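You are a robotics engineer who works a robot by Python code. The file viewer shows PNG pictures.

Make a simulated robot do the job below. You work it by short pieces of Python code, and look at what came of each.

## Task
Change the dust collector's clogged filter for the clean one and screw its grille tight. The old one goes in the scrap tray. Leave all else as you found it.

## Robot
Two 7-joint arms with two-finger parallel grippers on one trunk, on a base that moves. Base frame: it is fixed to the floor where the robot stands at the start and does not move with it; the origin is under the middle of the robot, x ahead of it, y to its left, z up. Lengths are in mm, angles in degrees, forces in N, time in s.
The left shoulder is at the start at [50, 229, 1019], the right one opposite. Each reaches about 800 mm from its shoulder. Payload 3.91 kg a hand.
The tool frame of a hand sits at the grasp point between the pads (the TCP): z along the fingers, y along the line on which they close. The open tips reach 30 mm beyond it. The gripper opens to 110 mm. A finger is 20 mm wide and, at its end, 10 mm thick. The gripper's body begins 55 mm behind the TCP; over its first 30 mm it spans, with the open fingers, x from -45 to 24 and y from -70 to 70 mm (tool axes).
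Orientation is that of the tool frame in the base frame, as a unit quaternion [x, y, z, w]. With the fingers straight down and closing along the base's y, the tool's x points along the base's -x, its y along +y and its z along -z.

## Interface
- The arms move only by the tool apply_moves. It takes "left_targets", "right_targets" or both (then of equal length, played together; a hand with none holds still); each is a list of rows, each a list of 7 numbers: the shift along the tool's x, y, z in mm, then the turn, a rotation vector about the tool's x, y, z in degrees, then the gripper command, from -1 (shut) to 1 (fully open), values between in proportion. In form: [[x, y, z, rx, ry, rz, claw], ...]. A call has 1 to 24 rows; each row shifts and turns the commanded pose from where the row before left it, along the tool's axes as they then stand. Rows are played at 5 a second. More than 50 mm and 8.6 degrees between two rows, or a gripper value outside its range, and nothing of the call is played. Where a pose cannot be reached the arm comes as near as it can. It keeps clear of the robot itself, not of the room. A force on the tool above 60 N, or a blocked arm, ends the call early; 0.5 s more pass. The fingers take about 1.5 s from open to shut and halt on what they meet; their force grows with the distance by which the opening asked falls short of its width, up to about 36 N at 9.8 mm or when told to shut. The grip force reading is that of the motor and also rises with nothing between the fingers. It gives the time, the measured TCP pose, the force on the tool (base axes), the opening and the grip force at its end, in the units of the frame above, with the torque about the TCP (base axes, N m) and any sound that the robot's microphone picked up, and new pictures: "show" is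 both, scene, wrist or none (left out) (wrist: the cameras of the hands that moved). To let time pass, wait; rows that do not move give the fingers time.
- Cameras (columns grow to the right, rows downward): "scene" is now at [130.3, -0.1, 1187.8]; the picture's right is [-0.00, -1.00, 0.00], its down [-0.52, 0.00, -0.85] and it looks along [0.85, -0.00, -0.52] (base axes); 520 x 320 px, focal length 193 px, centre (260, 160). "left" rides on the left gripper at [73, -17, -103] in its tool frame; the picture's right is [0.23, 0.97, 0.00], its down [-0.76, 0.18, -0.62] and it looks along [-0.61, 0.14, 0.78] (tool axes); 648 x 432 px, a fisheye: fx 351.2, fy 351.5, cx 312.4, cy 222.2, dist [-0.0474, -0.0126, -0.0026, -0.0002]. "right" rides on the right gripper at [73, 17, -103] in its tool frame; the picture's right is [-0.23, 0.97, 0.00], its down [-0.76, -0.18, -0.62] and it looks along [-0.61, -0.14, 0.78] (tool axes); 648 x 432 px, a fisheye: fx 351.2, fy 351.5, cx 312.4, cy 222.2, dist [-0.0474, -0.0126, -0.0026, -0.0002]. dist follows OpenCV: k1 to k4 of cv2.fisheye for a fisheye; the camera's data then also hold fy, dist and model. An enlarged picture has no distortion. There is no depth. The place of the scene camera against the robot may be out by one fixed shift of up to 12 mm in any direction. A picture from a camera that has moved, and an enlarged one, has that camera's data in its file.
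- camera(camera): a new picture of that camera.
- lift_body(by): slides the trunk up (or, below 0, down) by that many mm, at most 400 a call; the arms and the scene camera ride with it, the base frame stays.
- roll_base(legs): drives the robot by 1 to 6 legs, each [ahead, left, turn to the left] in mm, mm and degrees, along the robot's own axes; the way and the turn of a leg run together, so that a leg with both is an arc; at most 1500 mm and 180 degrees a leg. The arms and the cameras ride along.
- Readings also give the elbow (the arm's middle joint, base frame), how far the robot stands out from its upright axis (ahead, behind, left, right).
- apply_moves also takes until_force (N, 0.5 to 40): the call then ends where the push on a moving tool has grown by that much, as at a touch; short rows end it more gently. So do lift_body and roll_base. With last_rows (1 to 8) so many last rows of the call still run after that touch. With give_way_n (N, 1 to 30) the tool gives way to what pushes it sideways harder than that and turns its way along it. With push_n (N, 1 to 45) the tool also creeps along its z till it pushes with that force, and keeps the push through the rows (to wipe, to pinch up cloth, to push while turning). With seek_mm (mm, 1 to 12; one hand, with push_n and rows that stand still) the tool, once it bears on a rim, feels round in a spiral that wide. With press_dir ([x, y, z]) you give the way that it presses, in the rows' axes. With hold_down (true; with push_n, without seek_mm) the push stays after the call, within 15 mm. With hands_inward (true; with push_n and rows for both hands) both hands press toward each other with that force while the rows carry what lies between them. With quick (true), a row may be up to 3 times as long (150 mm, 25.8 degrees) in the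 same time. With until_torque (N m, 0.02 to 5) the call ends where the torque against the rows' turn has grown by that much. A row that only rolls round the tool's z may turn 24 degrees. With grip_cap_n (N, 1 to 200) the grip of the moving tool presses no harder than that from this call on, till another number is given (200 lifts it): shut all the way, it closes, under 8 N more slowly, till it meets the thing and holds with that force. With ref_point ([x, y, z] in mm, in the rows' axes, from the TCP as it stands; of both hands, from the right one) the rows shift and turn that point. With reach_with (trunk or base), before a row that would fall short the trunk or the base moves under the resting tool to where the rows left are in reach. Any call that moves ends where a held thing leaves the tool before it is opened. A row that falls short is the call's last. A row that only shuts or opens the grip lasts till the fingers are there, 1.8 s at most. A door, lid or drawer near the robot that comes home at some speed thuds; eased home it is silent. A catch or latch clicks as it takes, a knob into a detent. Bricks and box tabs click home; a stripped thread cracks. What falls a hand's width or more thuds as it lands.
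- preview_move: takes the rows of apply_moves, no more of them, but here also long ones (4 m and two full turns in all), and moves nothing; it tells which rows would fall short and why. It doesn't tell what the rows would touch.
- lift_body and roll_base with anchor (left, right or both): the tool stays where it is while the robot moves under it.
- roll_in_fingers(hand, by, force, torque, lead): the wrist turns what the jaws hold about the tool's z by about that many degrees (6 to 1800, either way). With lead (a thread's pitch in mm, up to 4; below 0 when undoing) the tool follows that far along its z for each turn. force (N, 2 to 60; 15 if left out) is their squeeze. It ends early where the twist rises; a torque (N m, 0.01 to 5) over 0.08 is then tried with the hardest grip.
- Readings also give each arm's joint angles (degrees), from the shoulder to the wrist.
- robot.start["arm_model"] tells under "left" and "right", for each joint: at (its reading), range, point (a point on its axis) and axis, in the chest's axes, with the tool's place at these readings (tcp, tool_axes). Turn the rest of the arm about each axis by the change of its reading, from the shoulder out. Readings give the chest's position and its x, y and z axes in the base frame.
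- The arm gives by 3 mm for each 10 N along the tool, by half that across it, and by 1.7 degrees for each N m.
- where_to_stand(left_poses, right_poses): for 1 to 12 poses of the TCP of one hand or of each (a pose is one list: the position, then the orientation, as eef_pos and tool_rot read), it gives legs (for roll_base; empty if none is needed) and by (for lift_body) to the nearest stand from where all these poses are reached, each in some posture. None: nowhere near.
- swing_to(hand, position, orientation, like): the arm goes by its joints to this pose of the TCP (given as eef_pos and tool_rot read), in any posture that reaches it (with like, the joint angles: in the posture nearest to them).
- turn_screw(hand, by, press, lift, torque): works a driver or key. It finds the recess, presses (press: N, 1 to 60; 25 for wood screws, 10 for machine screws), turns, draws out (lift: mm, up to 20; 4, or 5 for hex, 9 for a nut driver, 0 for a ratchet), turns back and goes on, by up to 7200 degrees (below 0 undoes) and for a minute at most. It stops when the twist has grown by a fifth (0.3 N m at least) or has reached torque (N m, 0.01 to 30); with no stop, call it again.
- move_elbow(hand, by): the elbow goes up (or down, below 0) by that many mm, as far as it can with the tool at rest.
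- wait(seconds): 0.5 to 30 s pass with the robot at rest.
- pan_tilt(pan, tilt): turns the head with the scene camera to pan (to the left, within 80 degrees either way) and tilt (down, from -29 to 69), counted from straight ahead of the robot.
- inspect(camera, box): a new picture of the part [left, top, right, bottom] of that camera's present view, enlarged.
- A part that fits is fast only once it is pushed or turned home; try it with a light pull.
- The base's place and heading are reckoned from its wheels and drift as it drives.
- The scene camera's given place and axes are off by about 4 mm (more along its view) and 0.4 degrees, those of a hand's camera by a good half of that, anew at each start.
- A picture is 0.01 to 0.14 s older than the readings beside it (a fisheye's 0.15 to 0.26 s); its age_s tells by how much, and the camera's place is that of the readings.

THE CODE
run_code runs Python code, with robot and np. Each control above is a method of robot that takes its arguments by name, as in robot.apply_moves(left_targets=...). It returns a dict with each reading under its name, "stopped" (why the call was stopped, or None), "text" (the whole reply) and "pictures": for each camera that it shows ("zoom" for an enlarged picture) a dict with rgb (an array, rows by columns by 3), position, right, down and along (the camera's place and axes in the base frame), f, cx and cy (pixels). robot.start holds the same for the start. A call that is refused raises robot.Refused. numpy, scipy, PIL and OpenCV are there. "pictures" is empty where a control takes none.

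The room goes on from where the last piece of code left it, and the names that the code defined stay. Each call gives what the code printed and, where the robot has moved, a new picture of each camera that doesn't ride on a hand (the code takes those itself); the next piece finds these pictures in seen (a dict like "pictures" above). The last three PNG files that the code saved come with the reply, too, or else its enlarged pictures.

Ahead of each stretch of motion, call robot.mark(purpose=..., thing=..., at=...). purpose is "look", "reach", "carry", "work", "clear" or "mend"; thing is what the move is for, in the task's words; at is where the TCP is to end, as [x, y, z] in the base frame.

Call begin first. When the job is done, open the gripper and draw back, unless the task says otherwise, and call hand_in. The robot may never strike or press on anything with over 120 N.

Request:
begin()

```text
The code runs in /workdir/runs/start0.
time_s: 0.0
left_eef_pos: [415.1, 432.3, 972.9]
left_tool_rot: [-0.001, 1.0, 0.0, 0.0]
left_ft_force: [-1.5, 0.5, 0.0]
left_moment: [-0.03, 0.0, 0.0]
left_width: 110.0
left_gripper_force: 0.0
left_joint angles: [-24.2, 115.3, 31.4, 94.8, 113.3, -92.6, 17.4]
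left_elbow: [120.5, 505.9, 1145.4]
right_eef_pos: [416.7, 16.0, 1002.5]
right_tool_rot: [0.0, 1.0, 0.0, 0.0]
right_ft_force: [-0.8, 0.2, 0.0]
right_moment: [0.03, -0.01, 0.01]
right_width: 109.9
right_gripper_force: 0.1
right_joint angles: [99.6, 8.4, -70.1, 86.2, -81.3, 111.7, -98.8]
right_elbow: [351.3, -255.3, 1079.7]
trunk travel left (down, up): [-239.0, 264.0]
robot x, y, heading: [0.0, 2.1, 0.1]
stands out: [461.0, 295.0, 572.0, 319.0]
chest position: [1.5, -0.7, 1019.7]
chest axes: [[1.0, 0.0, 0.0], [0.0, 1.0, 0.0], [0.0, 0.0, 1.0]]
head pan, tilt: [0.0, 31.7]
at 0 s; pictures: scene
```

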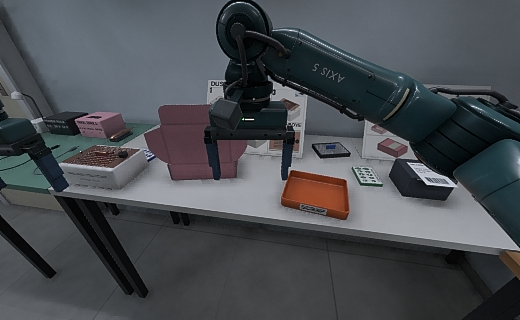

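```python
from PIL import Image
import os
def save(p,name,scale=1):
    im=Image.fromarray(p['rgb'])
    if scale!=1: im=im.resize((int(im.width*scale),int(im.height*scale)),Image.LANCZOS)
    im.save(name)
print(robot.start.keys())
print(robot.start['arm_model'])
s=robot.camera(camera='scene')['pictures']['scene'];save(s,'s.png',3)
l=robot.camera(camera='left')['pictures']['left'];save(l,'l.png',2)
r=robot.camera(camera='right')['pictures']['right'];save(r,'r.png',2)
print({k:v for k,v in r.items() if k!='rgb'})
```

```text
dict_keys(['stopped', 'text', 'time_s', 'left_eef_pos', 'left_tool_rot', 'left_ft_force', 'left_moment', 'left_width', 'left_gripper_force', 'left_joint angles', 'left_elbow', 'right_eef_pos', 'right_tool_rot', 'right_ft_force', 'right_moment', 'right_width', 'right_gripper_force', 'right_joint angles', 'right_elbow', 'trunk travel left (down, up)', 'robot x, y, heading', 'stands out', 'chest position', 'chest axes', 'head pan, tilt', 'pictures', 'arm_model'])
{'left': {'at': [-24.24, 115.33, 31.36, 94.82, 113.29, -92.57, 17.41], 'range': [[-66.0, 170.0], [-23.0, 147.0], [-147.0, 147.0], [2.0, 144.0], [-164.0, 164.0], [-115.0, 115.0], [-172.0, 172.0]], 'point': [[50.0, 164.6, 0.0], [50.0, 229.0, 0.0], [66.3, 313.1, 36.3], [123.9, 504.7, 122.5], [220.6, 493.8, 134.8], [415.1, 433.0, 144.0], [415.1, 433.1, 89.0]], 'axis': [[0.0, -1.0, 0.0], [0.9119, 0.0, -0.4105], [-0.1756, -0.9038, -0.3901], [0.1576, 0.3654, -0.9174], [-0.9535, 0.2978, -0.0452], [-0.2981, -0.9545, -0.0005], [-0.0004, -0.0004, 1.0]], 'slides': [False, False, False, False, False, False, False], 'tcp': [415.2, 433.1, -46.0], 'tool_axes': [[-1.0, -0.0011, -0.0004], [-0.0011, 1.0, 0.0004], [0.0004, 0.0004, -1.0]]}, 'right': {'at': [99.61, 8.39, -70.07, 86.19, -81.29, 111.66, -98.84], 'range':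 [[-66.0, 170.0], [-23.0, 147.0], [-147.0, 147.0], [2.0, 144.0], [-164.0, 164.0], [-115.0, 115.0], [-172.0, 172.0]], 'point': [[50.0, -164.6, 0.0], [50.0, -229.0, 0.0], [140.7, -242.6, 15.4], [354.0, -255.6, 58.4], [387.0, -171.6, 96.6], [416.2, 15.7, 171.9], [416.2, 15.7, 116.9]], 'axis': [[0.0, -1.0, 0.0], [0.1669, 0.0, -0.986], [0.9754, -0.1459, 0.1651], [-0.2059, -0.3372, 0.9186], [0.143, 0.9183, 0.3691], [-0.9881, 0.1539, -0.0001], [0.0001, 0.0001, -1.0]], 'slides': [False, False, False, False, False, False, False], 'tcp': [416.2, 15.7, -18.1], 'tool_axes': [[-1.0, 0.0002, -0.0001], [0.0002, 1.0, 0.0001], [0.0001, 0.0001, -1.0]]}}
{'position': array([ 343.6,   32.5, 1103.8]), 'right': array([2.275e-01, 9.738e-01, 4.000e-04]), 'down': array([ 0.7615, -0.1781,  0.6232]), 'along': array([ 0.6068, -0.1414, -0.7821]), 'f': 351.2, 'cx': 312.4, 'cy': 222.2, 'fy': 351.5, 'dist': array([-0.0474, -0.0126, -0.0026, -0.0002]), 'model': 'fisheye', 'age_s': 0.24}
at 0 s; pictures: s.png, l.png, r.png
```

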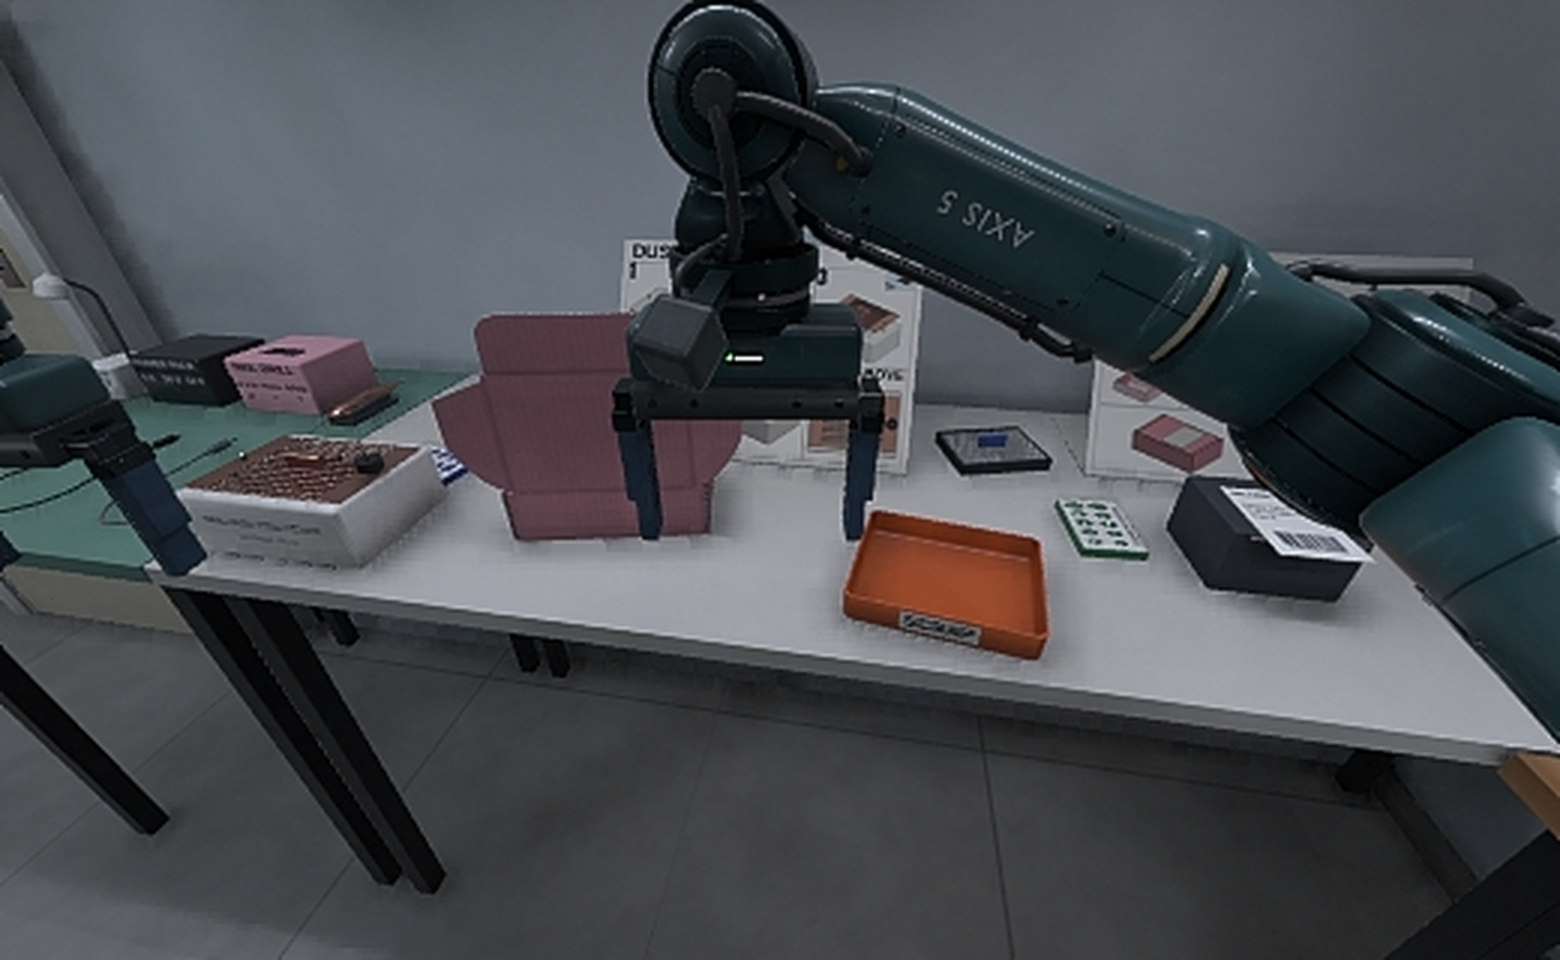

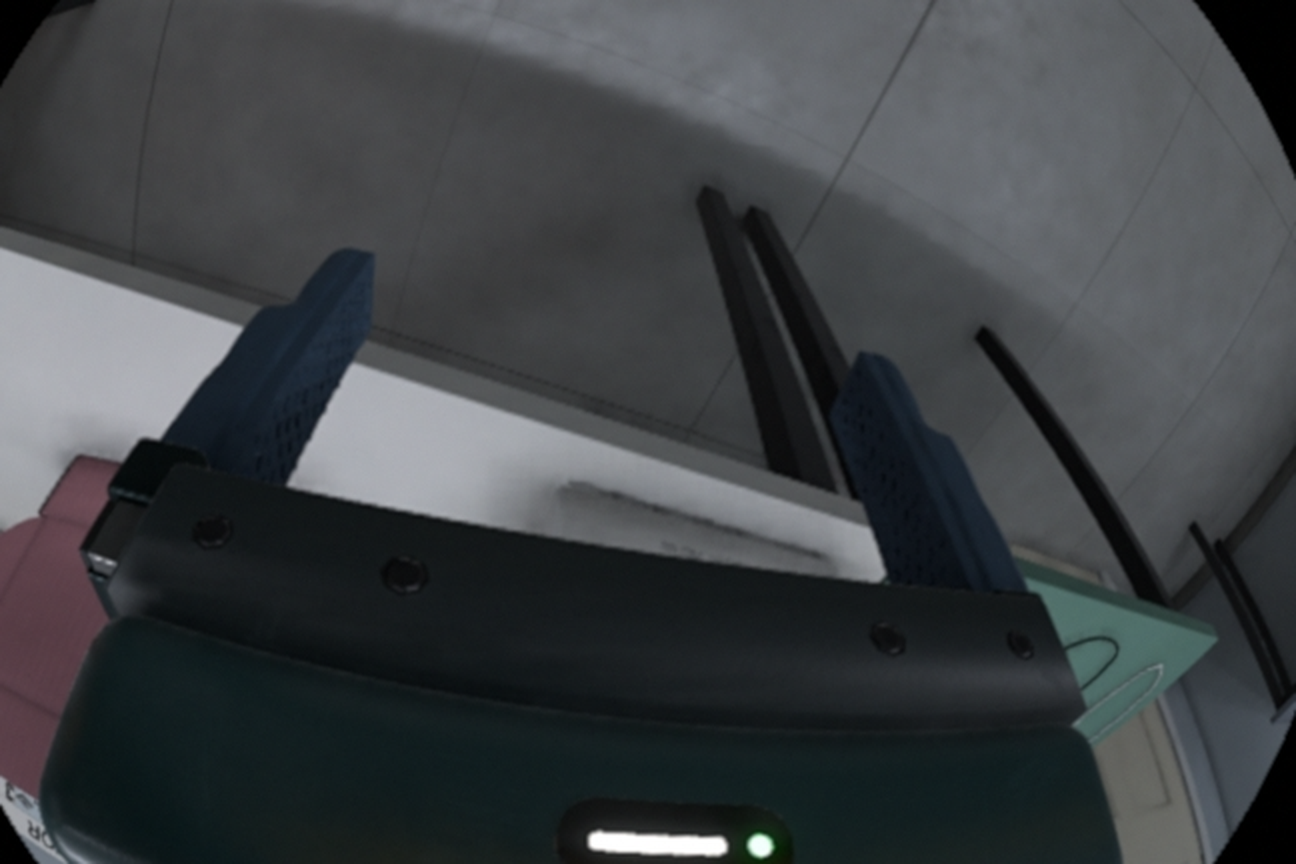

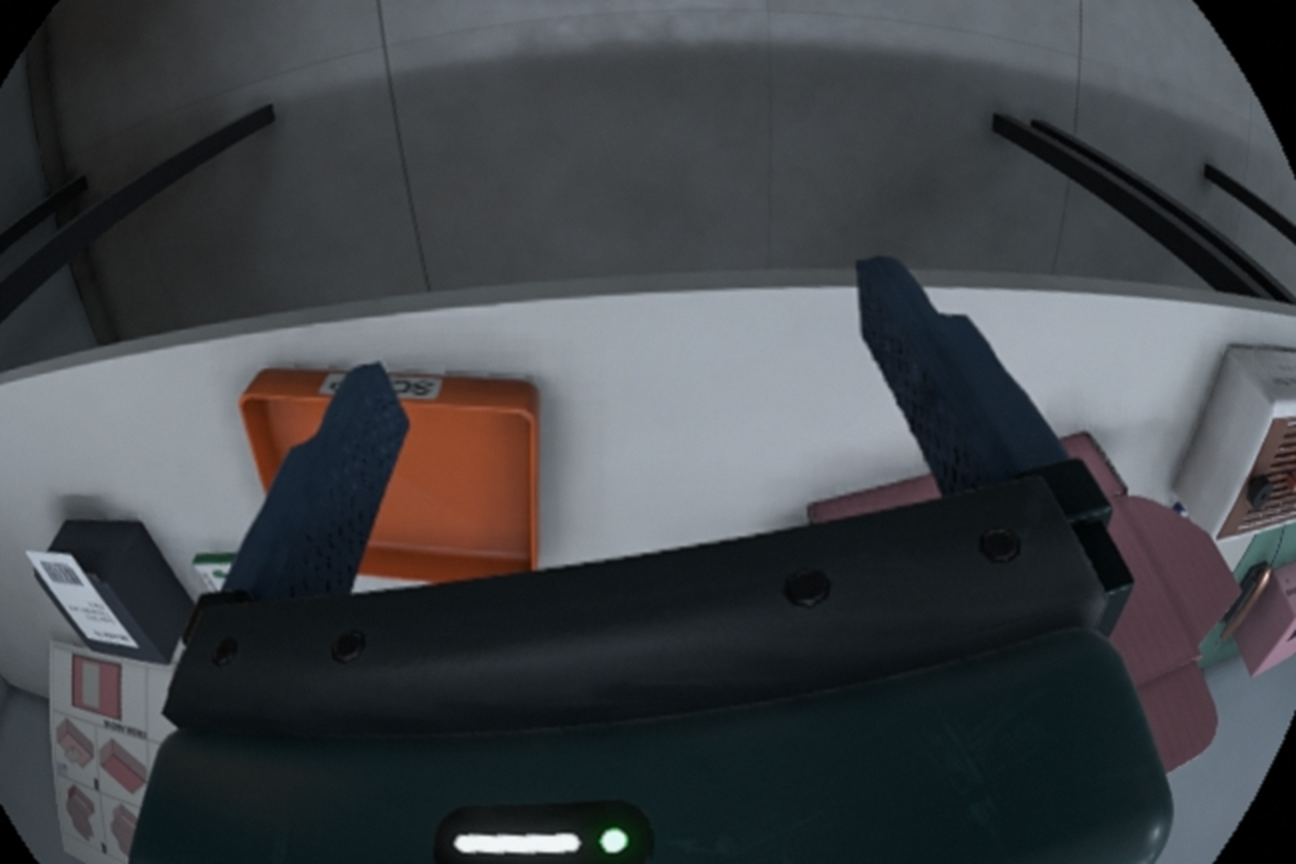

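```python
def zoom(cam,box,name,scale=1):
    z=robot.inspect(camera=cam,box=box)['pictures']['zoom']; save(z,name,scale); return z
z1=zoom('scene',[45,125,165,200],'z1.png')
z2=zoom('scene',[195,70,325,165],'z2.png')
z3=zoom('scene',[300,130,390,195],'z3.png')
print(z1['rgb'].shape,{k:v for k,v in z1.items() if k!='rgb'})
```

```text
(320, 520, 3) {'position': array([ 1.3030e+02, -1.0000e-01,  1.1878e+03]), 'right': array([-3.e-04, -1.e+00,  0.e+00]), 'down': array([-5.248e-01,  2.000e-04, -8.513e-01]), 'along': array([ 8.513e-01, -3.000e-04, -5.248e-01]), 'f': 825.2, 'cx': 921.3, 'cy': 149.3, 'age_s': 0.114}
at 0 s; pictures: z1.png, z2.png, z3.png
```

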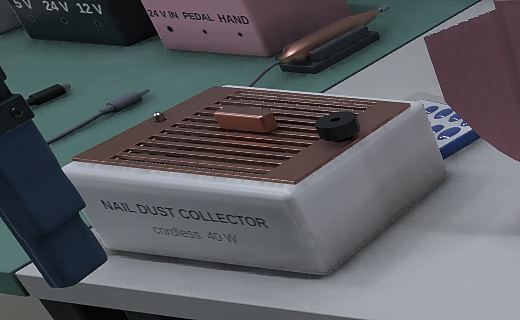

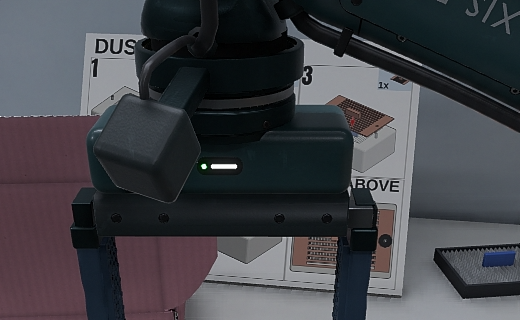

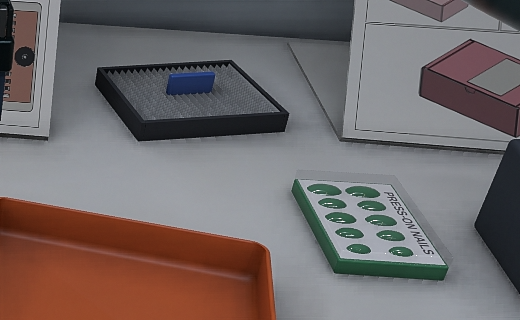

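```python
import cv2
from scipy.spatial.transform import Rotation as R
np.set_printoptions(precision=1,suppress=True)
def ray(p,u,v):
    if p.get('model')=='fisheye':
        K=np.array([[p['f'],0,p['cx']],[0,p['fy'],p['cy']],[0,0,1.]])
        x,y=cv2.fisheye.undistortPoints(np.array([[[u,v]]],float),K,np.array(p['dist'],float))[0,0]
    else:
        x=(u-p['cx'])/p['f'];y=(v-p['cy'])/p.get('fy',p['f'])
    d=np.array(p['along'])+x*np.array(p['right'])+y*np.array(p['down'])
    return np.array(p['position'],float),d/np.linalg.norm(d)
def onz(p,u,v,z):
    o,d=ray(p,u,v);return o+d*(z-o[2])/d[2]
def tri(*obs):
    A=np.zeros((3,3));b=np.zeros(3);rs=[]
    for p,u,v in obs:
        o,d=ray(p,u,v);M=np.eye(3)-np.outer(d,d);A+=M;b+=M@o;rs.append((o,M))
    X=np.linalg.solve(A,b)
    return X,[round(float(np.linalg.norm(M@(X-o))),1) for o,M in rs]
def proj(p,X):
    d=np.array(X,float)-p['position'];c=np.array([d@p['right'],d@p['down'],d@p['along']])
    if p.get('model')=='fisheye':
        K=np.array([[p['f'],0,p['cx']],[0,p['fy'],p['cy']],[0,0,1.]])
        return cv2.fisheye.distortPoints(np.array([[c[:2]/c[2]]]),K,np.array(p['dist'],float))[0,0]
    return np.array([p['cx']+p['f']*c[0]/c[2],p['cy']+p['f']*c[1]/c[2]])
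print('knob',tri((z1,337,118),(r,1263/2,490/2)))
print('grille fr corner',tri((z1,294,183),(r,1274/2,419/2)))
print('tray',tri((s,845/3,592/3),(r,537/2,412/2)))
print('tray',tri((s,1047/3,635/3),(r,243/2,397/2)))
print('pinkbox',tri((s,516/3,540/3),(r,1087/2,433/2),(l,0,0))  )
print('pinkbox',tri((s,516/3,540/3),(r,1087/2,433/2)))
print('leg',onz(s,432/3,893/3,0),tri((s,432/3,893/3),(r,995/2,120/2),(l,708/2,187/2)))
zr=zoom('right',[560,160,648,290],'zr.png')
print(zr['rgb'].shape)
```

```text
knob (array([679.3, 445.3, 872. ]), [5.2, 5.2])
grille fr corner (array([633.8, 460.4, 844.9]), [3.3, 3.3])
tray (array([540.7, -60.9, 810.1]), [0.8, 0.8])
tray (array([ 492.9, -234.3,  802.3]), [1.6, 1.6])
pinkbox (array([403.5, 164.4, 953.8]), [19.1, 73.3, 90.1])
pinkbox (array([674.4, 308.3, 767. ]), [3.1, 3.1])
leg [632.3 629.8   0. ] (array([645. , 629.8, -14.8]), [10.1, 9.4, 3.4])
(648, 648, 3)
at 0 s; pictures: zr.png
```

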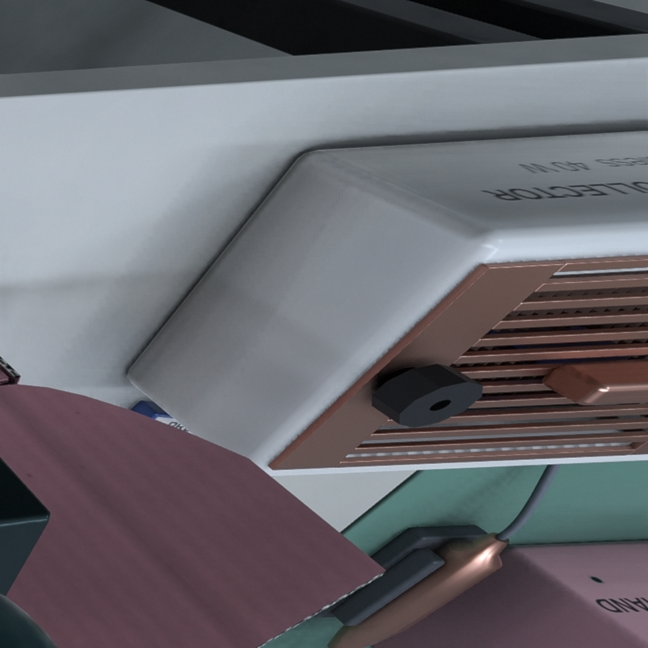

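```python
print(tri((z1,337,117),(zr,440,405)))
print(tri((z1,294,183),(zr,484,265)))
print(tri((z1,411,103),(zr,272,468)))
print(tri((z1,323,275),(zr,303,152)))
print(tri((z1,447,172),(zr,130,377)))
ZT=772
for n,(u,v) in dict(edgeL=(150,566),edgeM=(800,655),edgeR=(1500,758),backL=(470,375),backR=(1080,415),filt1=(962,473),filt2=(1050,468),filt3=(937,440),pinkL=(516,540),pinkR=(708,535),trayFL=(847,618),trayFR=(1043,657),cardR=(905,473),cardL=(740,462),card2L=(1088,476),nails=(1085,560),black=(1208,587),blue=(445,485)).items():
    print(n,onz(s,u/3,v/3,ZT))
print('tab',onz(z3,190,76,805))
# pink lid top
for u,v in[(490,317),(620,317),(435,400)]:
    o,d=ray(s,u/3,v/3);print([o+d*(x-o[0])/d[0] for x in (600,630,660)])
```

```text
(array([693. , 456.3, 866.7]), [3.7, 3.7])
(array([634.6, 461.1, 844.1]), [3.5, 3.5])
(array([753.8, 437.1, 846.9]), [3.1, 3.1])
(array([625.5, 463.6, 763.6]), [4.2, 4.2])
(array([760. , 431.2, 772.4]), [3.0, 3.0])
edgeL [624.6 693.3 772. ]
edgeM [499.  -18.6 772. ]
edgeR [ 397.5 -553.4  772. ]
backL [1191.8  598.8  772. ]
backR [1011.4 -501.1  772. ]
filt1 [ 823.3 -253.8  772. ]
filt2 [ 837.  -381.9  772. ]
filt3 [ 921.9 -241.8  772. ]
pinkL [671.2 308.4 772. ]
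pinkR [680.8  84.9 772. ]
trayFL [545.6 -66.3 772. ]
trayFR [ 496.6 -240.5  772. ]
cardR [ 823.3 -174.4  772. ]
cardL [854.1  57.2 772. ]
card2L [ 815.2 -425.7  772. ]
nails [ 634.5 -340.6  772. ]
black [ 590.3 -450.1  772. ]
blue [792.1 450.8 772. ]
tab [ 870.4 -304.5  805. ]
[array([ 600. ,  234.8, 1053.5]), array([ 630. ,  249.8, 1044.9]), array([ 660. ,  264.8, 1036.3])]
[array([ 600. ,  129.4, 1053.5]), array([ 630. ,  137.7, 1044.9]), array([ 660. ,  146. , 1036.3])]
[array([600. , 302.1, 980.7]), array([630. , 321.4, 967.4]), array([660. , 340.6, 954.2])]
at 0 s; pictures: none, as the robot has not moved
```

```python
from scipy.spatial.transform import Slerp
ST=dict(robot.start)
def upd(r,show=True):
    ST.update({k:v for k,v in r.items() if k!='pictures'})
    if show: print(r['text'])
    return r
def pose(h): return np.array(ST[h+'_eef_pos'],float),R.from_quat(ST[h+'_tool_rot'])
DOWN=R.from_quat([0,1,0,0])
def yaw(a): return R.from_euler('z',a,degrees=True)*DOWN
def claw(w): return float(np.clip(w/55-1,-1,1))
G={'left':1.0,'right':1.0}
def mkrows(p,q,wps,g0,step=40,ang=8):
    rows=[]
    for w in wps:
        P,Q=np.array(w[0],float),(w[1] if w[1] is not None else q)
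        g=w[2] if len(w)>2 and w[2] is not None else g0
        st=w[3] if len(w)>3 else step
        rv=(q.inv()*Q).as_rotvec(degrees=True)
        n=max(1,int(np.ceil(max(np.linalg.norm(P-p)/st,np.linalg.norm(rv)/ang))))
        dp=(P-p)/n
        for i in range(n):
            rows.append([float(x) for x in list(q.inv().apply(dp))+list(rv/n)+[g]])
            q=q*R.from_rotvec(rv/n,degrees=True)
        p=P;g0=g
    return rows
def go(h,wps,step=40,ang=8,prev=False,quiet=False,**kw):
    p,q=pose(h);rows=mkrows(p,q,wps,G[h],step,ang)
    if prev:
        r=robot.preview_move(**{h+'_targets':rows});print(len(rows),r['text']);return r
    assert len(rows)<=24,len(rows)
    r=robot.apply_moves(**{h+'_targets':rows},**kw);G[h]=rows[-1][6]
    return upd(r,not quiet)
go('right',[([410,-190,1003],DOWN)],prev=True)
robot.mark(purpose='look',thing='instruction card of the dust collector',at=[410,-190,1003])
go('right',[([410,-190,1003],DOWN)])
zc=zoom('scene',[195,75,325,160],'z1.png',2)
zc2=zoom('scene',[203,78,268,122],'z2.png',2)
zc3=zoom('scene',[243,115,310,160],'z3.png',2)
```

```text
6 every row is in reach
time_s: 1.7
left_eef_pos: [415.1, 432.5, 972.8]
left_tool_rot: [-0.001, 1.0, 0.0, 0.0]
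left_ft_force: [0.0, 1.1, 0.3]
left_moment: [0.0, 0.0, -0.02]
left_width: 110.0
left_gripper_force: 0.0
left_joint angles: [-24.2, 115.3, 31.4, 94.8, 113.3, -92.6, 17.4]
left_elbow: [120.5, 505.9, 1145.4]
right_eef_pos: [406.7, -188.8, 1001.4]
right_tool_rot: [0.0, 1.0, 0.001, 0.0]
right_ft_force: [0.1, 0.2, 0.1]
right_moment: [0.0, 0.02, 0.01]
right_width: 109.9
right_gripper_force: 0.1
right_joint angles: [111.8, 46.1, -85.0, 106.1, -69.1, 105.1, -116.6]
right_elbow: [262.9, -439.4, 1104.5]
right joints allow a turn about the tool's z of: [310.0, -50.0]
trunk travel left (down, up): [-239.0, 264.0]
robot x, y, heading: [0.0, 2.1, 0.1]
stands out: [460.0, 295.0, 572.0, 501.0]
chest position: [1.6, -0.6, 1019.4]
chest axes: [[1.0, 0.0001, -0.0001], [-0.0001, 1.0, -0.0002], [0.0001, 0.0002, 1.0]]
head pan, tilt: [0.0, 31.7]
at 2 s; pictures: scene, z1.png, z2.png, z3.png
```

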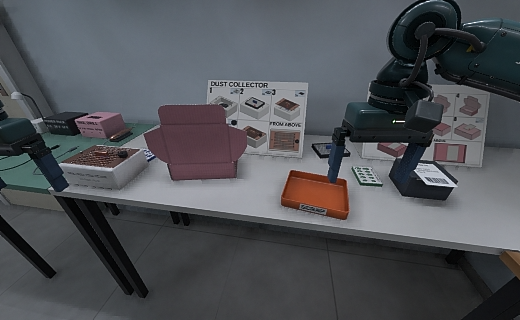

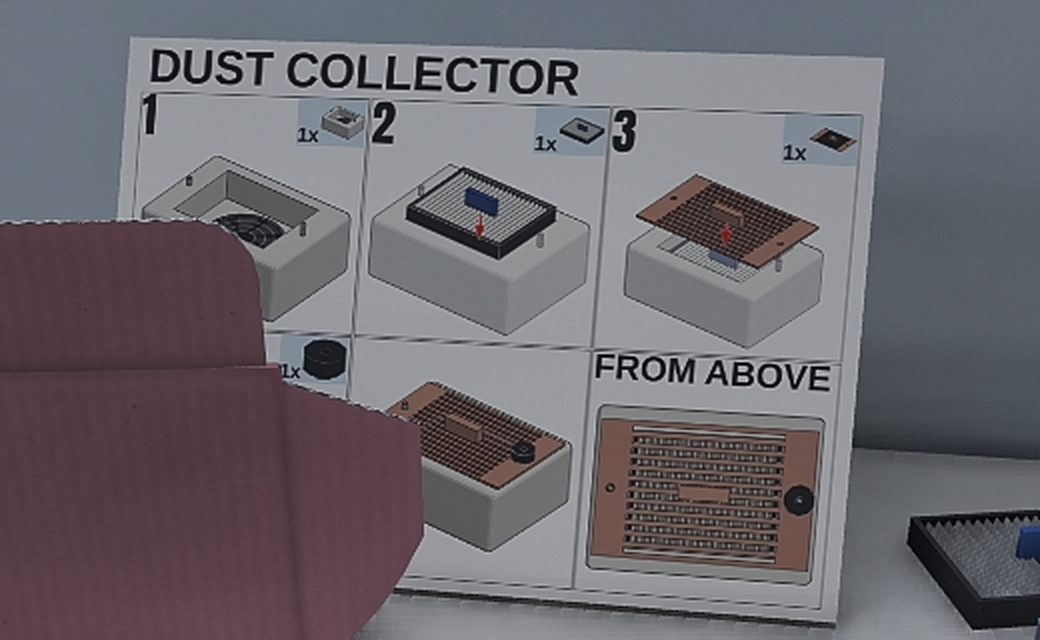

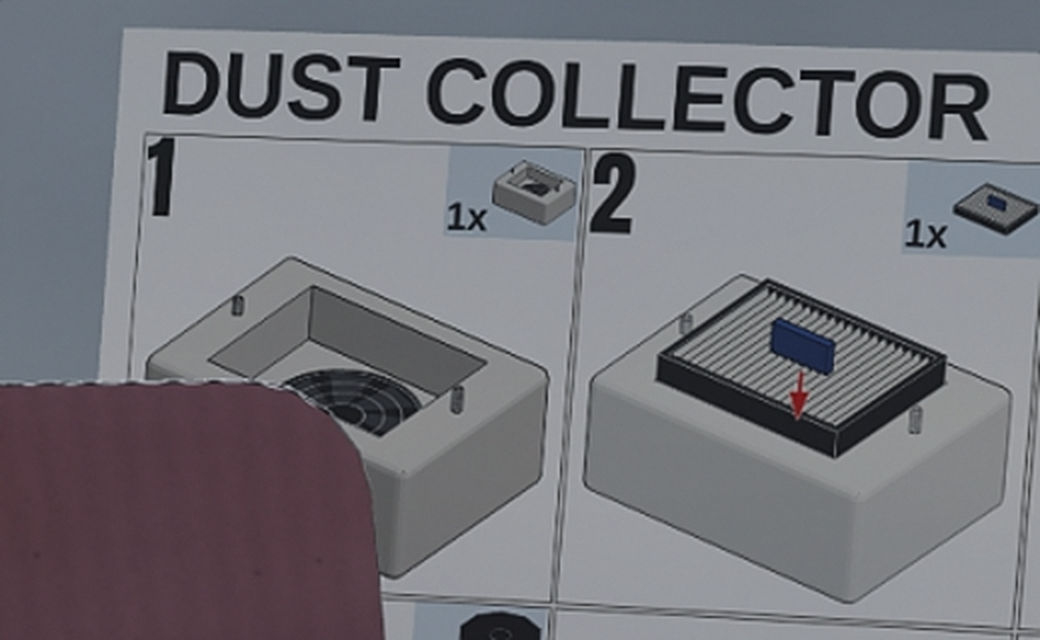

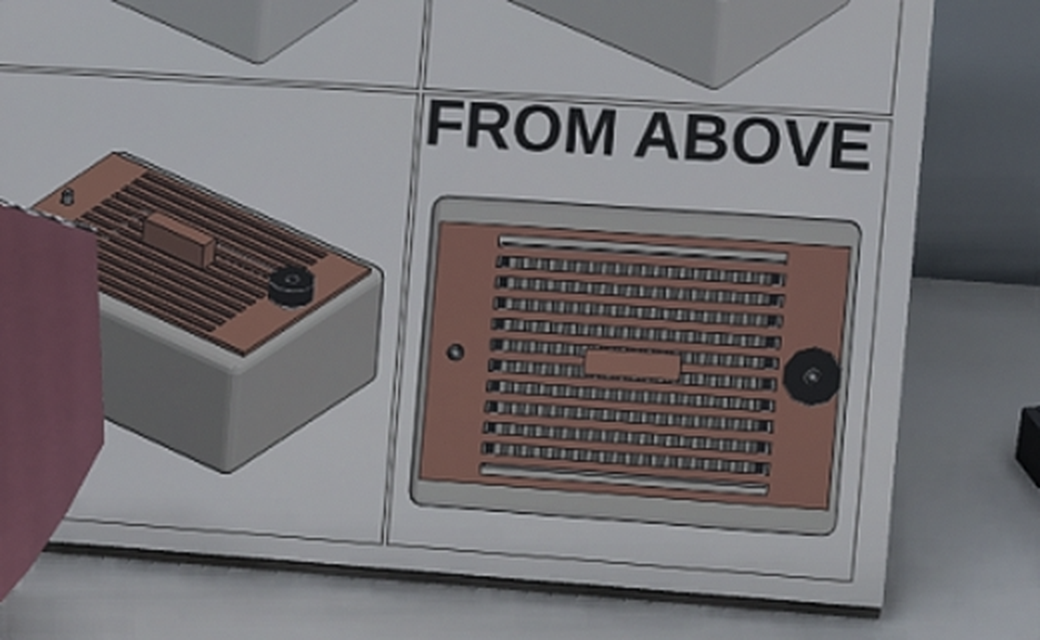

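```python
s0=seen['scene']
zf0=zoom('scene',[300,130,360,170],'z3.png',2)
zc0=zoom('scene',[55,135,155,195],'z2.png',2)
robot.mark(purpose='look',thing='way to the dust collector')
r_=upd(robot.pan_tilt(pan=55,tilt=50),False);s1=r_['pictures']['scene'];save(s1,'s.png',2.5)
```

```text
at 3 s; pictures: scene, z3.png, z2.png, s.png
```

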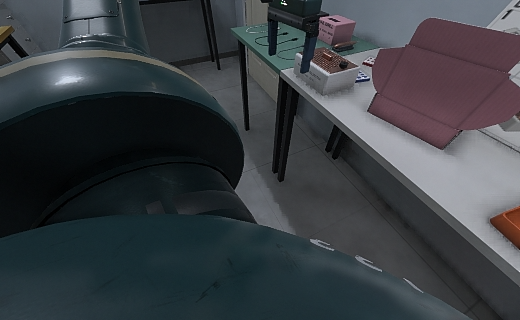

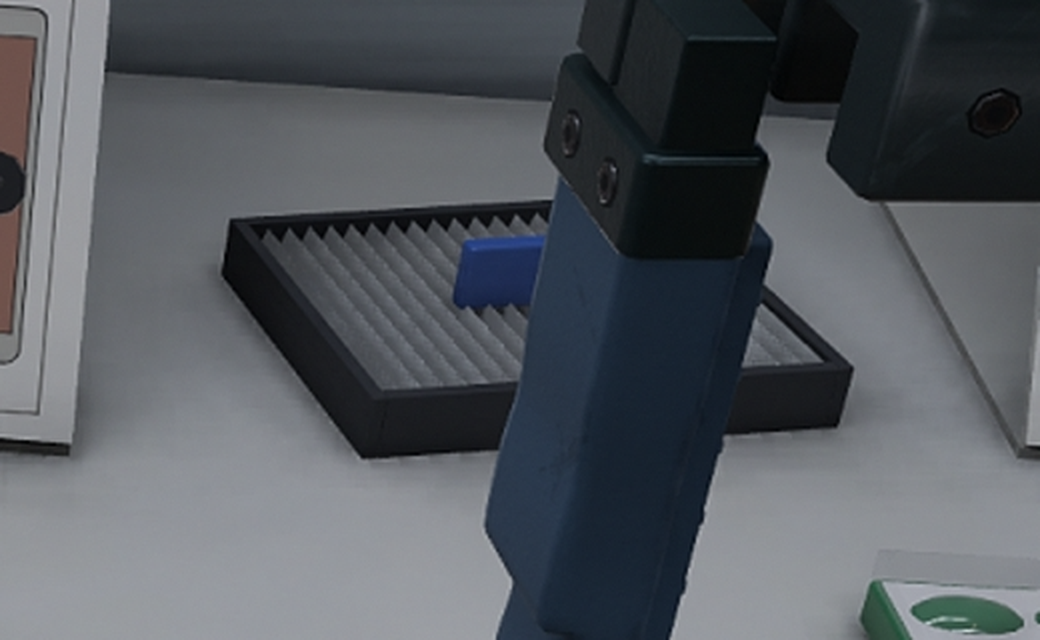

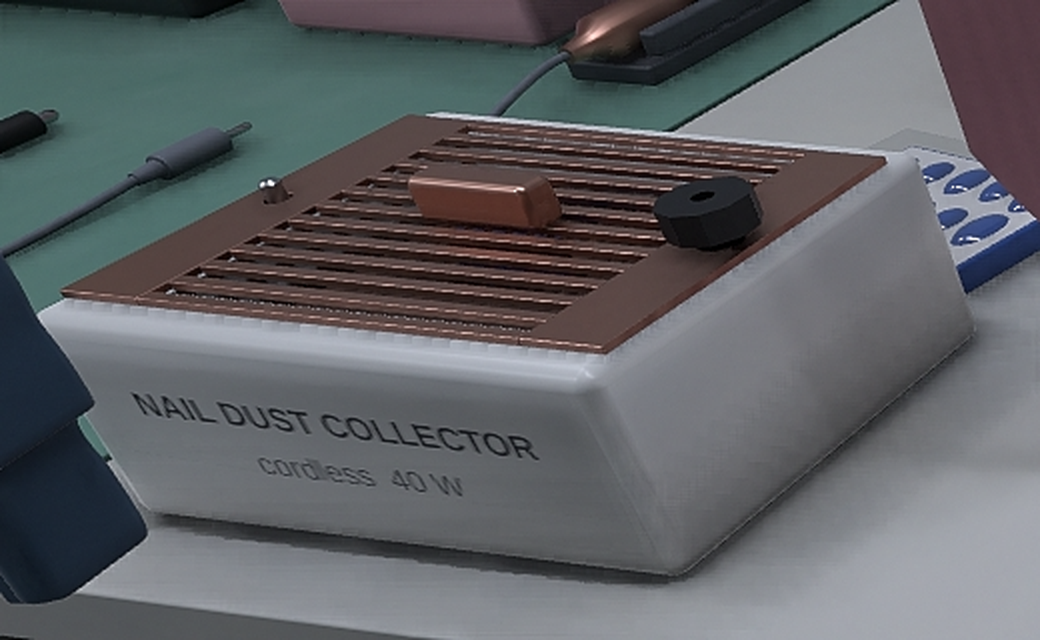

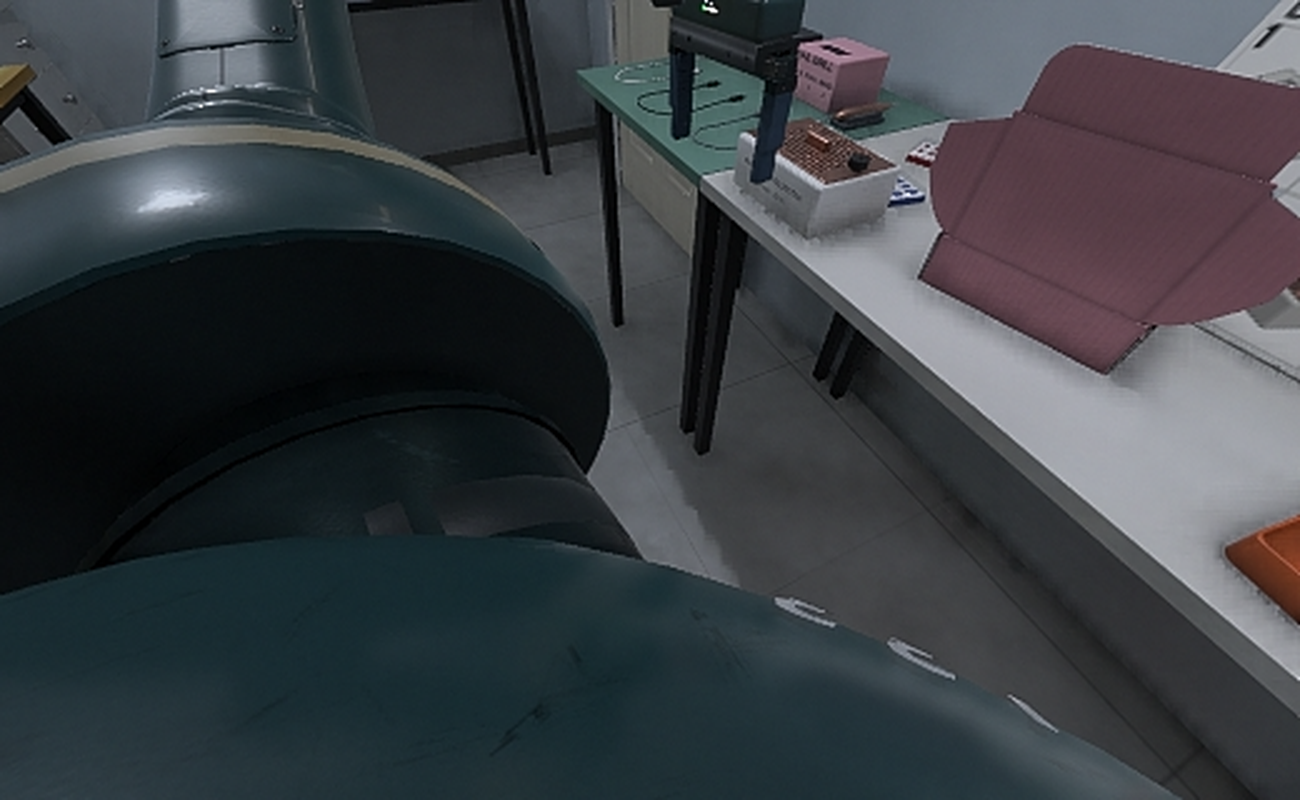

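```python
r2=robot.camera(camera='right')['pictures']['right'];save(r2,'r.png',2)
print(s1['position'])
print('wing tip',tri((s,434/3,401/3),(r,1239/2,597/2),(s1,948/2.5,125/2.5)))
print('fold L',tri((s,484/3,376/3),(r,1200/2,657/2),(s1,1020/2.5,112/2.5)))
print('hinge L',tri((s,500/3,489/3),(r,1126/2,494/2),(s1,940/2.5,232/2.5)))
print('top L',tri((s,490/3,316/3),(r,1205/2,750/2),(s1,1075/2.5,44/2.5)))
for n,(u,v) in dict(leg=(703,453),leg2=(688,433),leg3=(618,326),far=(548,174),wall=(450,165)).items(): print(n,onz(s1,u/2.5,v/2.5,0))
for n,(u,v) in dict(a=(62,293),b=(604,349),c=(886,156),d=(409,115),pin=(275,198)).items(): print(n,onz(zc0,u/2,v/2,846))
```

```text
[  78.5   69.9 1157.5]
wing tip (array([672.6, 349. , 946.2]), [1.8, 1.6, 0.6])
fold L (array([656.5, 281.4, 980. ]), [2.2, 2.8, 2.0])
hinge L (array([666.1, 301.7, 842.6]), [5.8, 5.5, 1.1])
top L (array([ 678.4,  274.1, 1031. ]), [1.0, 3.6, 2.6])
leg [648.3 615.7   0. ]
leg2 [656.9 696.2   0. ]
leg3 [ 744.1 1214.9    0. ]
far [1083.8 2410.4    0. ]
wall [ 707.8 2800.3    0. ]
a [669.2 656.3 846. ]
b [637.5 464.  846. ]
c [760.2 443.  846. ]
d [791.9 635.7 846. ]
pin [730.1 636.6 846. ]
at 3 s; pictures: r.png
```

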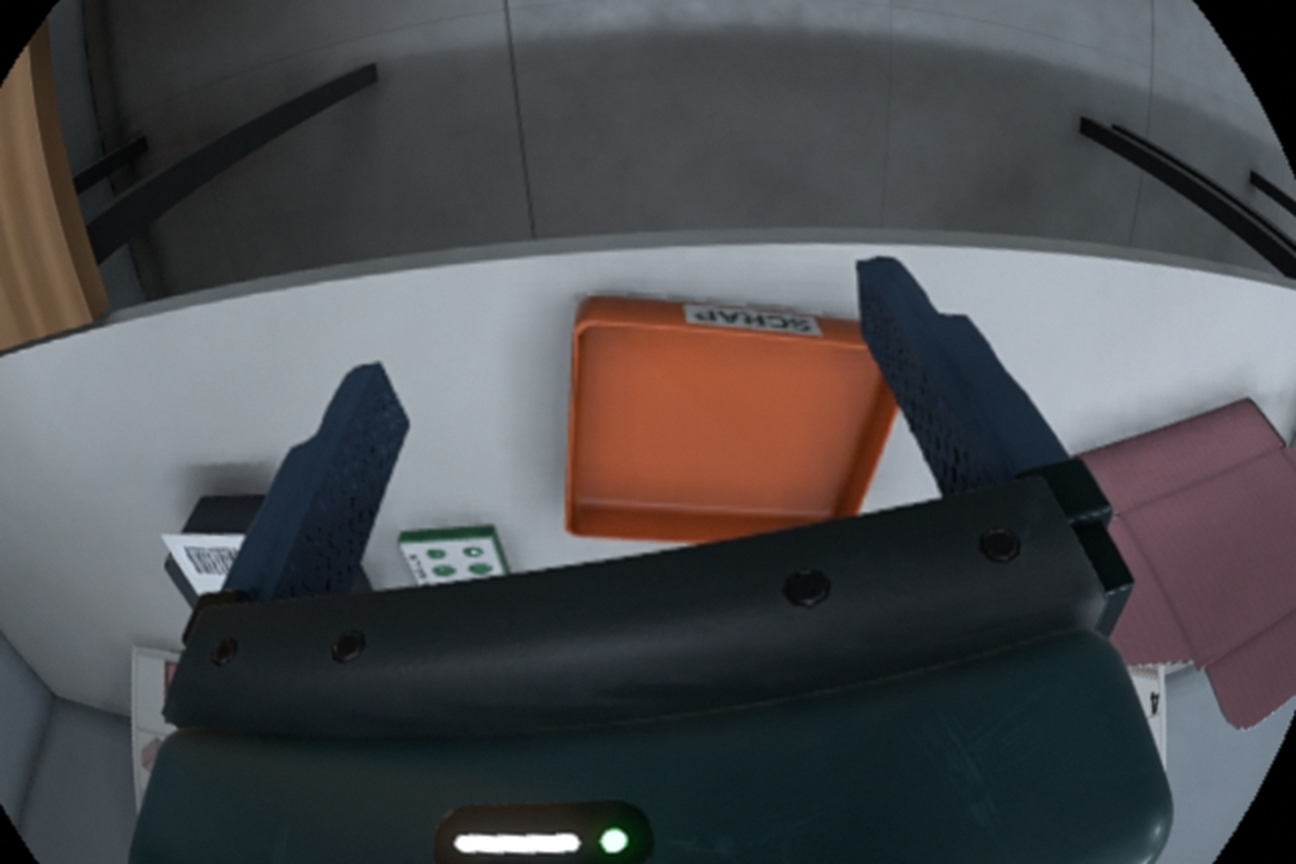

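```python
robot.mark(purpose='reach',thing='dust collector',at=[618,423,1001])
upd(robot.pan_tilt(pan=0,tilt=42),False)
r_=upd(robot.roll_base(legs=[[188,700,-10]]))
s2=r_['pictures']['scene'];save(s2,'s.png',2.5)
def zat(cam,X,half,name=None,scale=2,p=None):
    if p is None: p=robot.camera(camera=cam)['pictures'][cam]
    u,v=proj(p,X);H,W=p['rgb'].shape[:2]
    hv=half*(H/W if cam=='scene' else 1)
    u=np.clip(u,half,W-half);v=np.clip(v,hv,H-hv)
    z=robot.inspect(camera=cam,box=[int(round(u-half)),int(round(v-hv)),int(round(u+half)),int(round(v+hv))])['pictures']['zoom']
    if name: save(z,name,scale)
    return z
zA=zat('scene',[715,550,846],50,'z1.png',3)
r3=robot.camera(camera='right')['pictures']['right'];save(r3,'r.png',2)
```

```text
time_s: 11.6
left_eef_pos: [727.3, 1054.6, 974.2]
left_tool_rot: [0.084, 0.996, 0.0, 0.0]
left_ft_force: [0.5, -0.9, -0.7]
left_moment: [-0.01, 0.04, 0.0]
left_width: 110.0
left_gripper_force: 0.1
left_joint angles: [-24.2, 115.4, 31.4, 94.8, 113.3, -92.6, 17.4]
left_elbow: [450.2, 1176.2, 1143.2]
right_eef_pos: [614.9, 443.6, 1002.1]
right_tool_rot: [0.085, 0.996, 0.001, 0.001]
right_ft_force: [-0.3, 1.4, 0.4]
right_moment: [-0.01, 0.0, 0.02]
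right_width: 109.9
right_gripper_force: 0.1
right_joint angles: [111.9, 46.0, -85.1, 106.0, -69.1, 105.2, -116.5]
right_elbow: [429.8, 219.2, 1105.2]
trunk travel left (down, up): [-239.0, 264.0]
robot x, y, heading: [244.9, 696.5, -9.7]
stands out: [460.0, 295.0, 572.0, 501.0]
chest position: [245.7, 699.1, 1018.4]
chest axes: [[0.9857, -0.1686, 0.0003], [0.1686, 0.9857, 0.0001], [-0.0003, -0.0001, 1.0]]
head pan, tilt: [0.0, 42.1]
at 12 s; pictures: scene, s.png, z1.png, r.png
```

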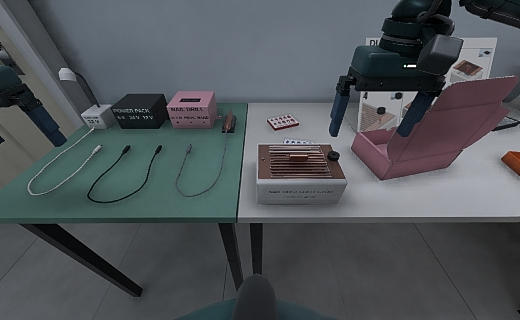

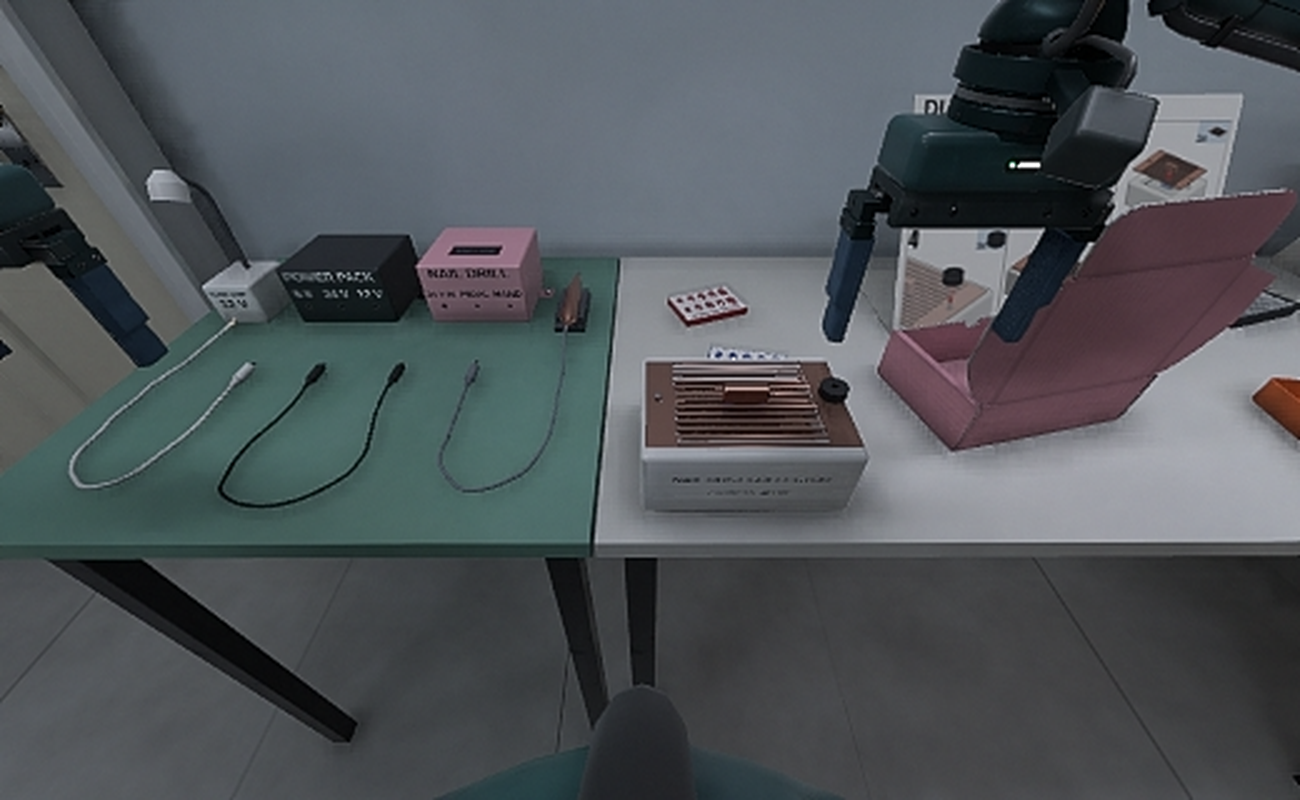

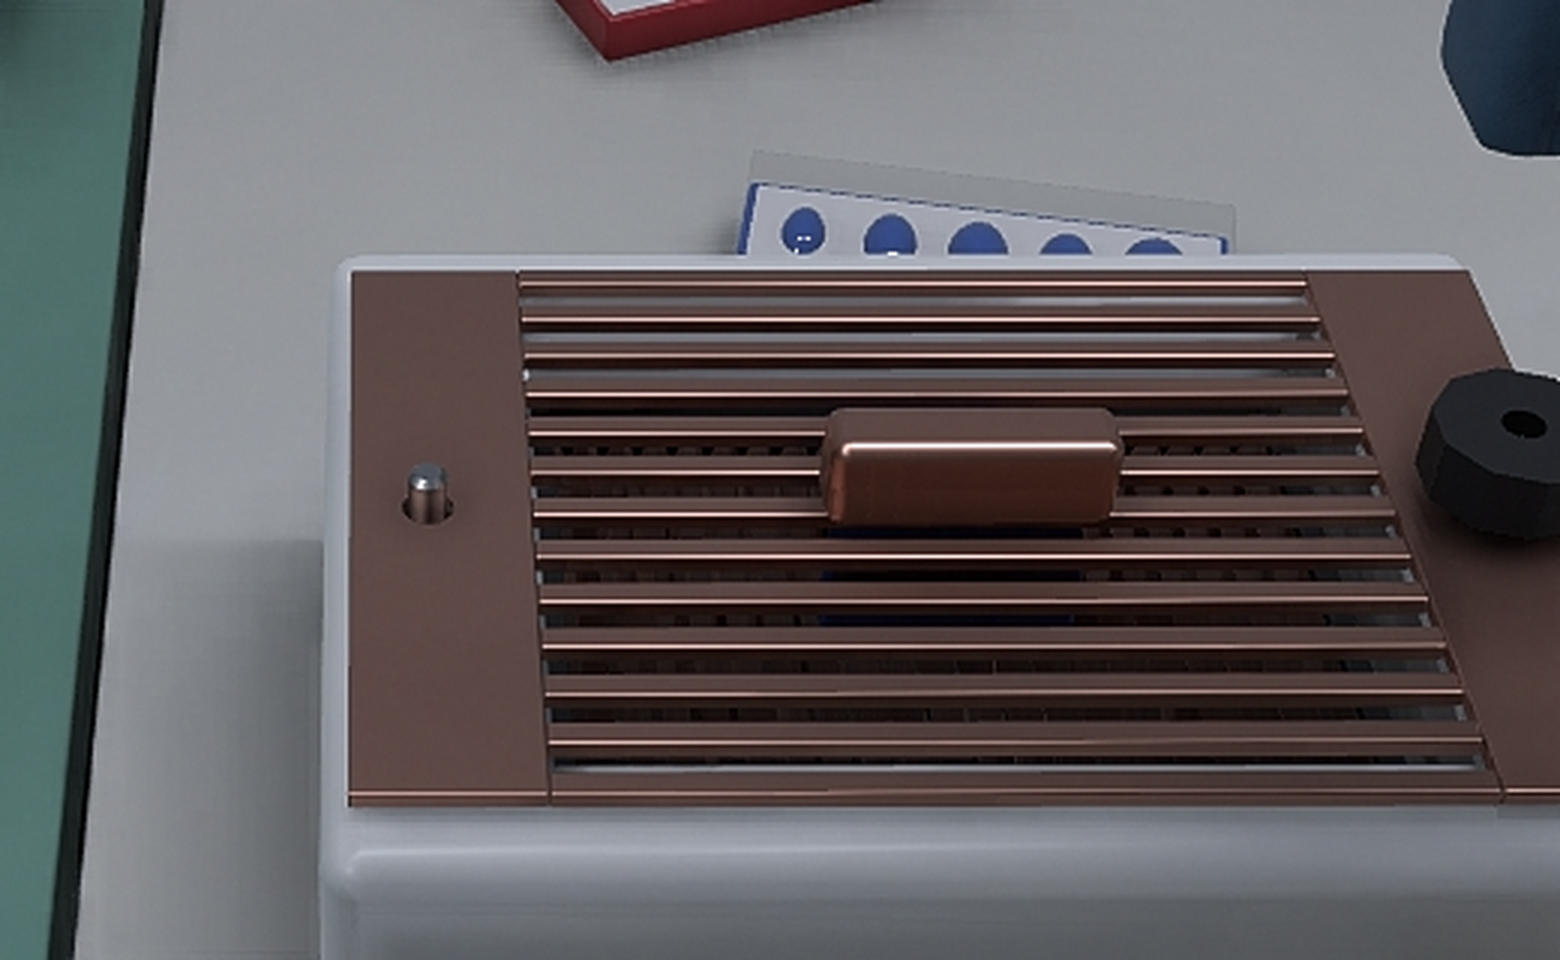

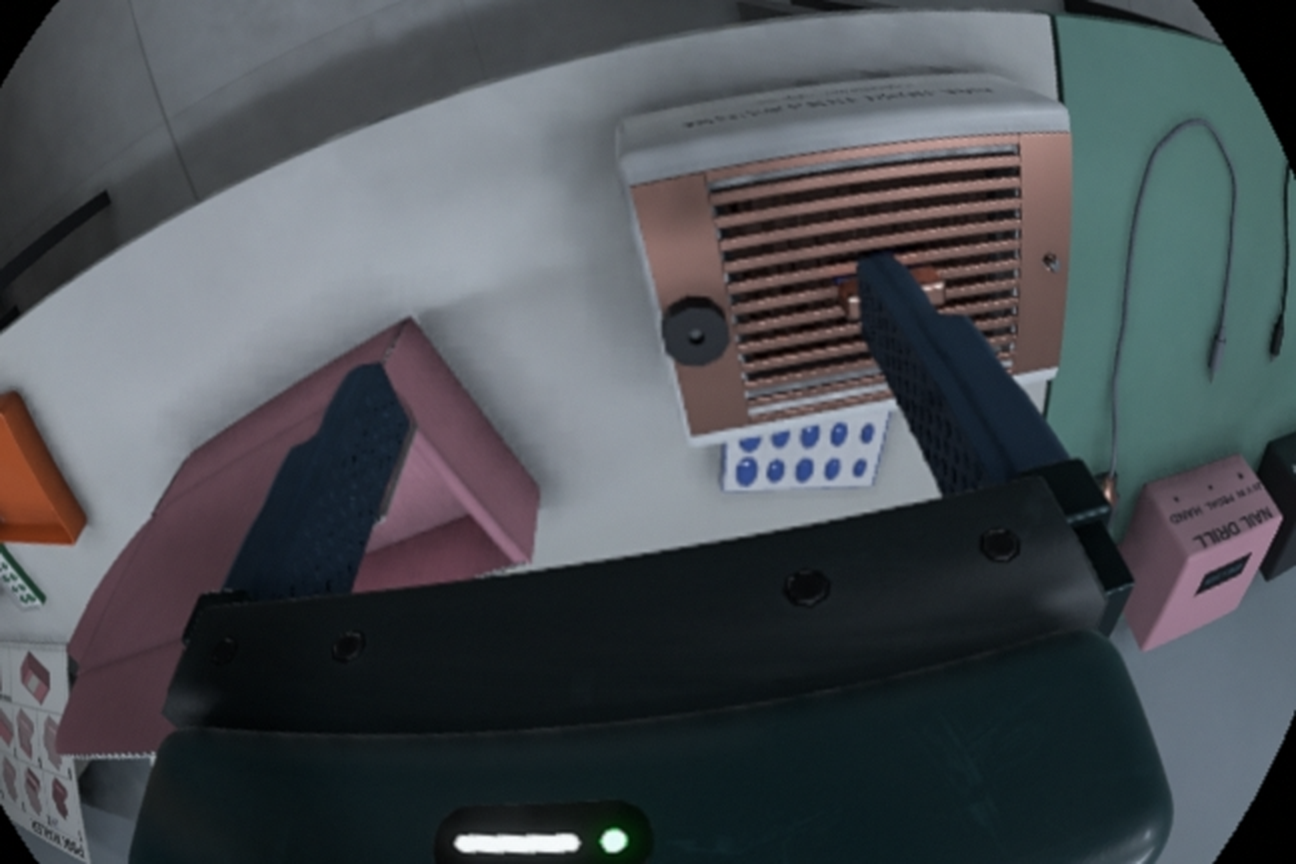

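```python
zA=zoom('scene',[252,137,356,201],'z1.png',3)
zB=zoom('right',[305,30,545,230],'z2.png',2)
zN=zoom('scene',[312,143,354,169],'z3.png',2)
ST2=dict(ST)
```

```text
at 12 s; pictures: z1.png, z2.png, z3.png
```

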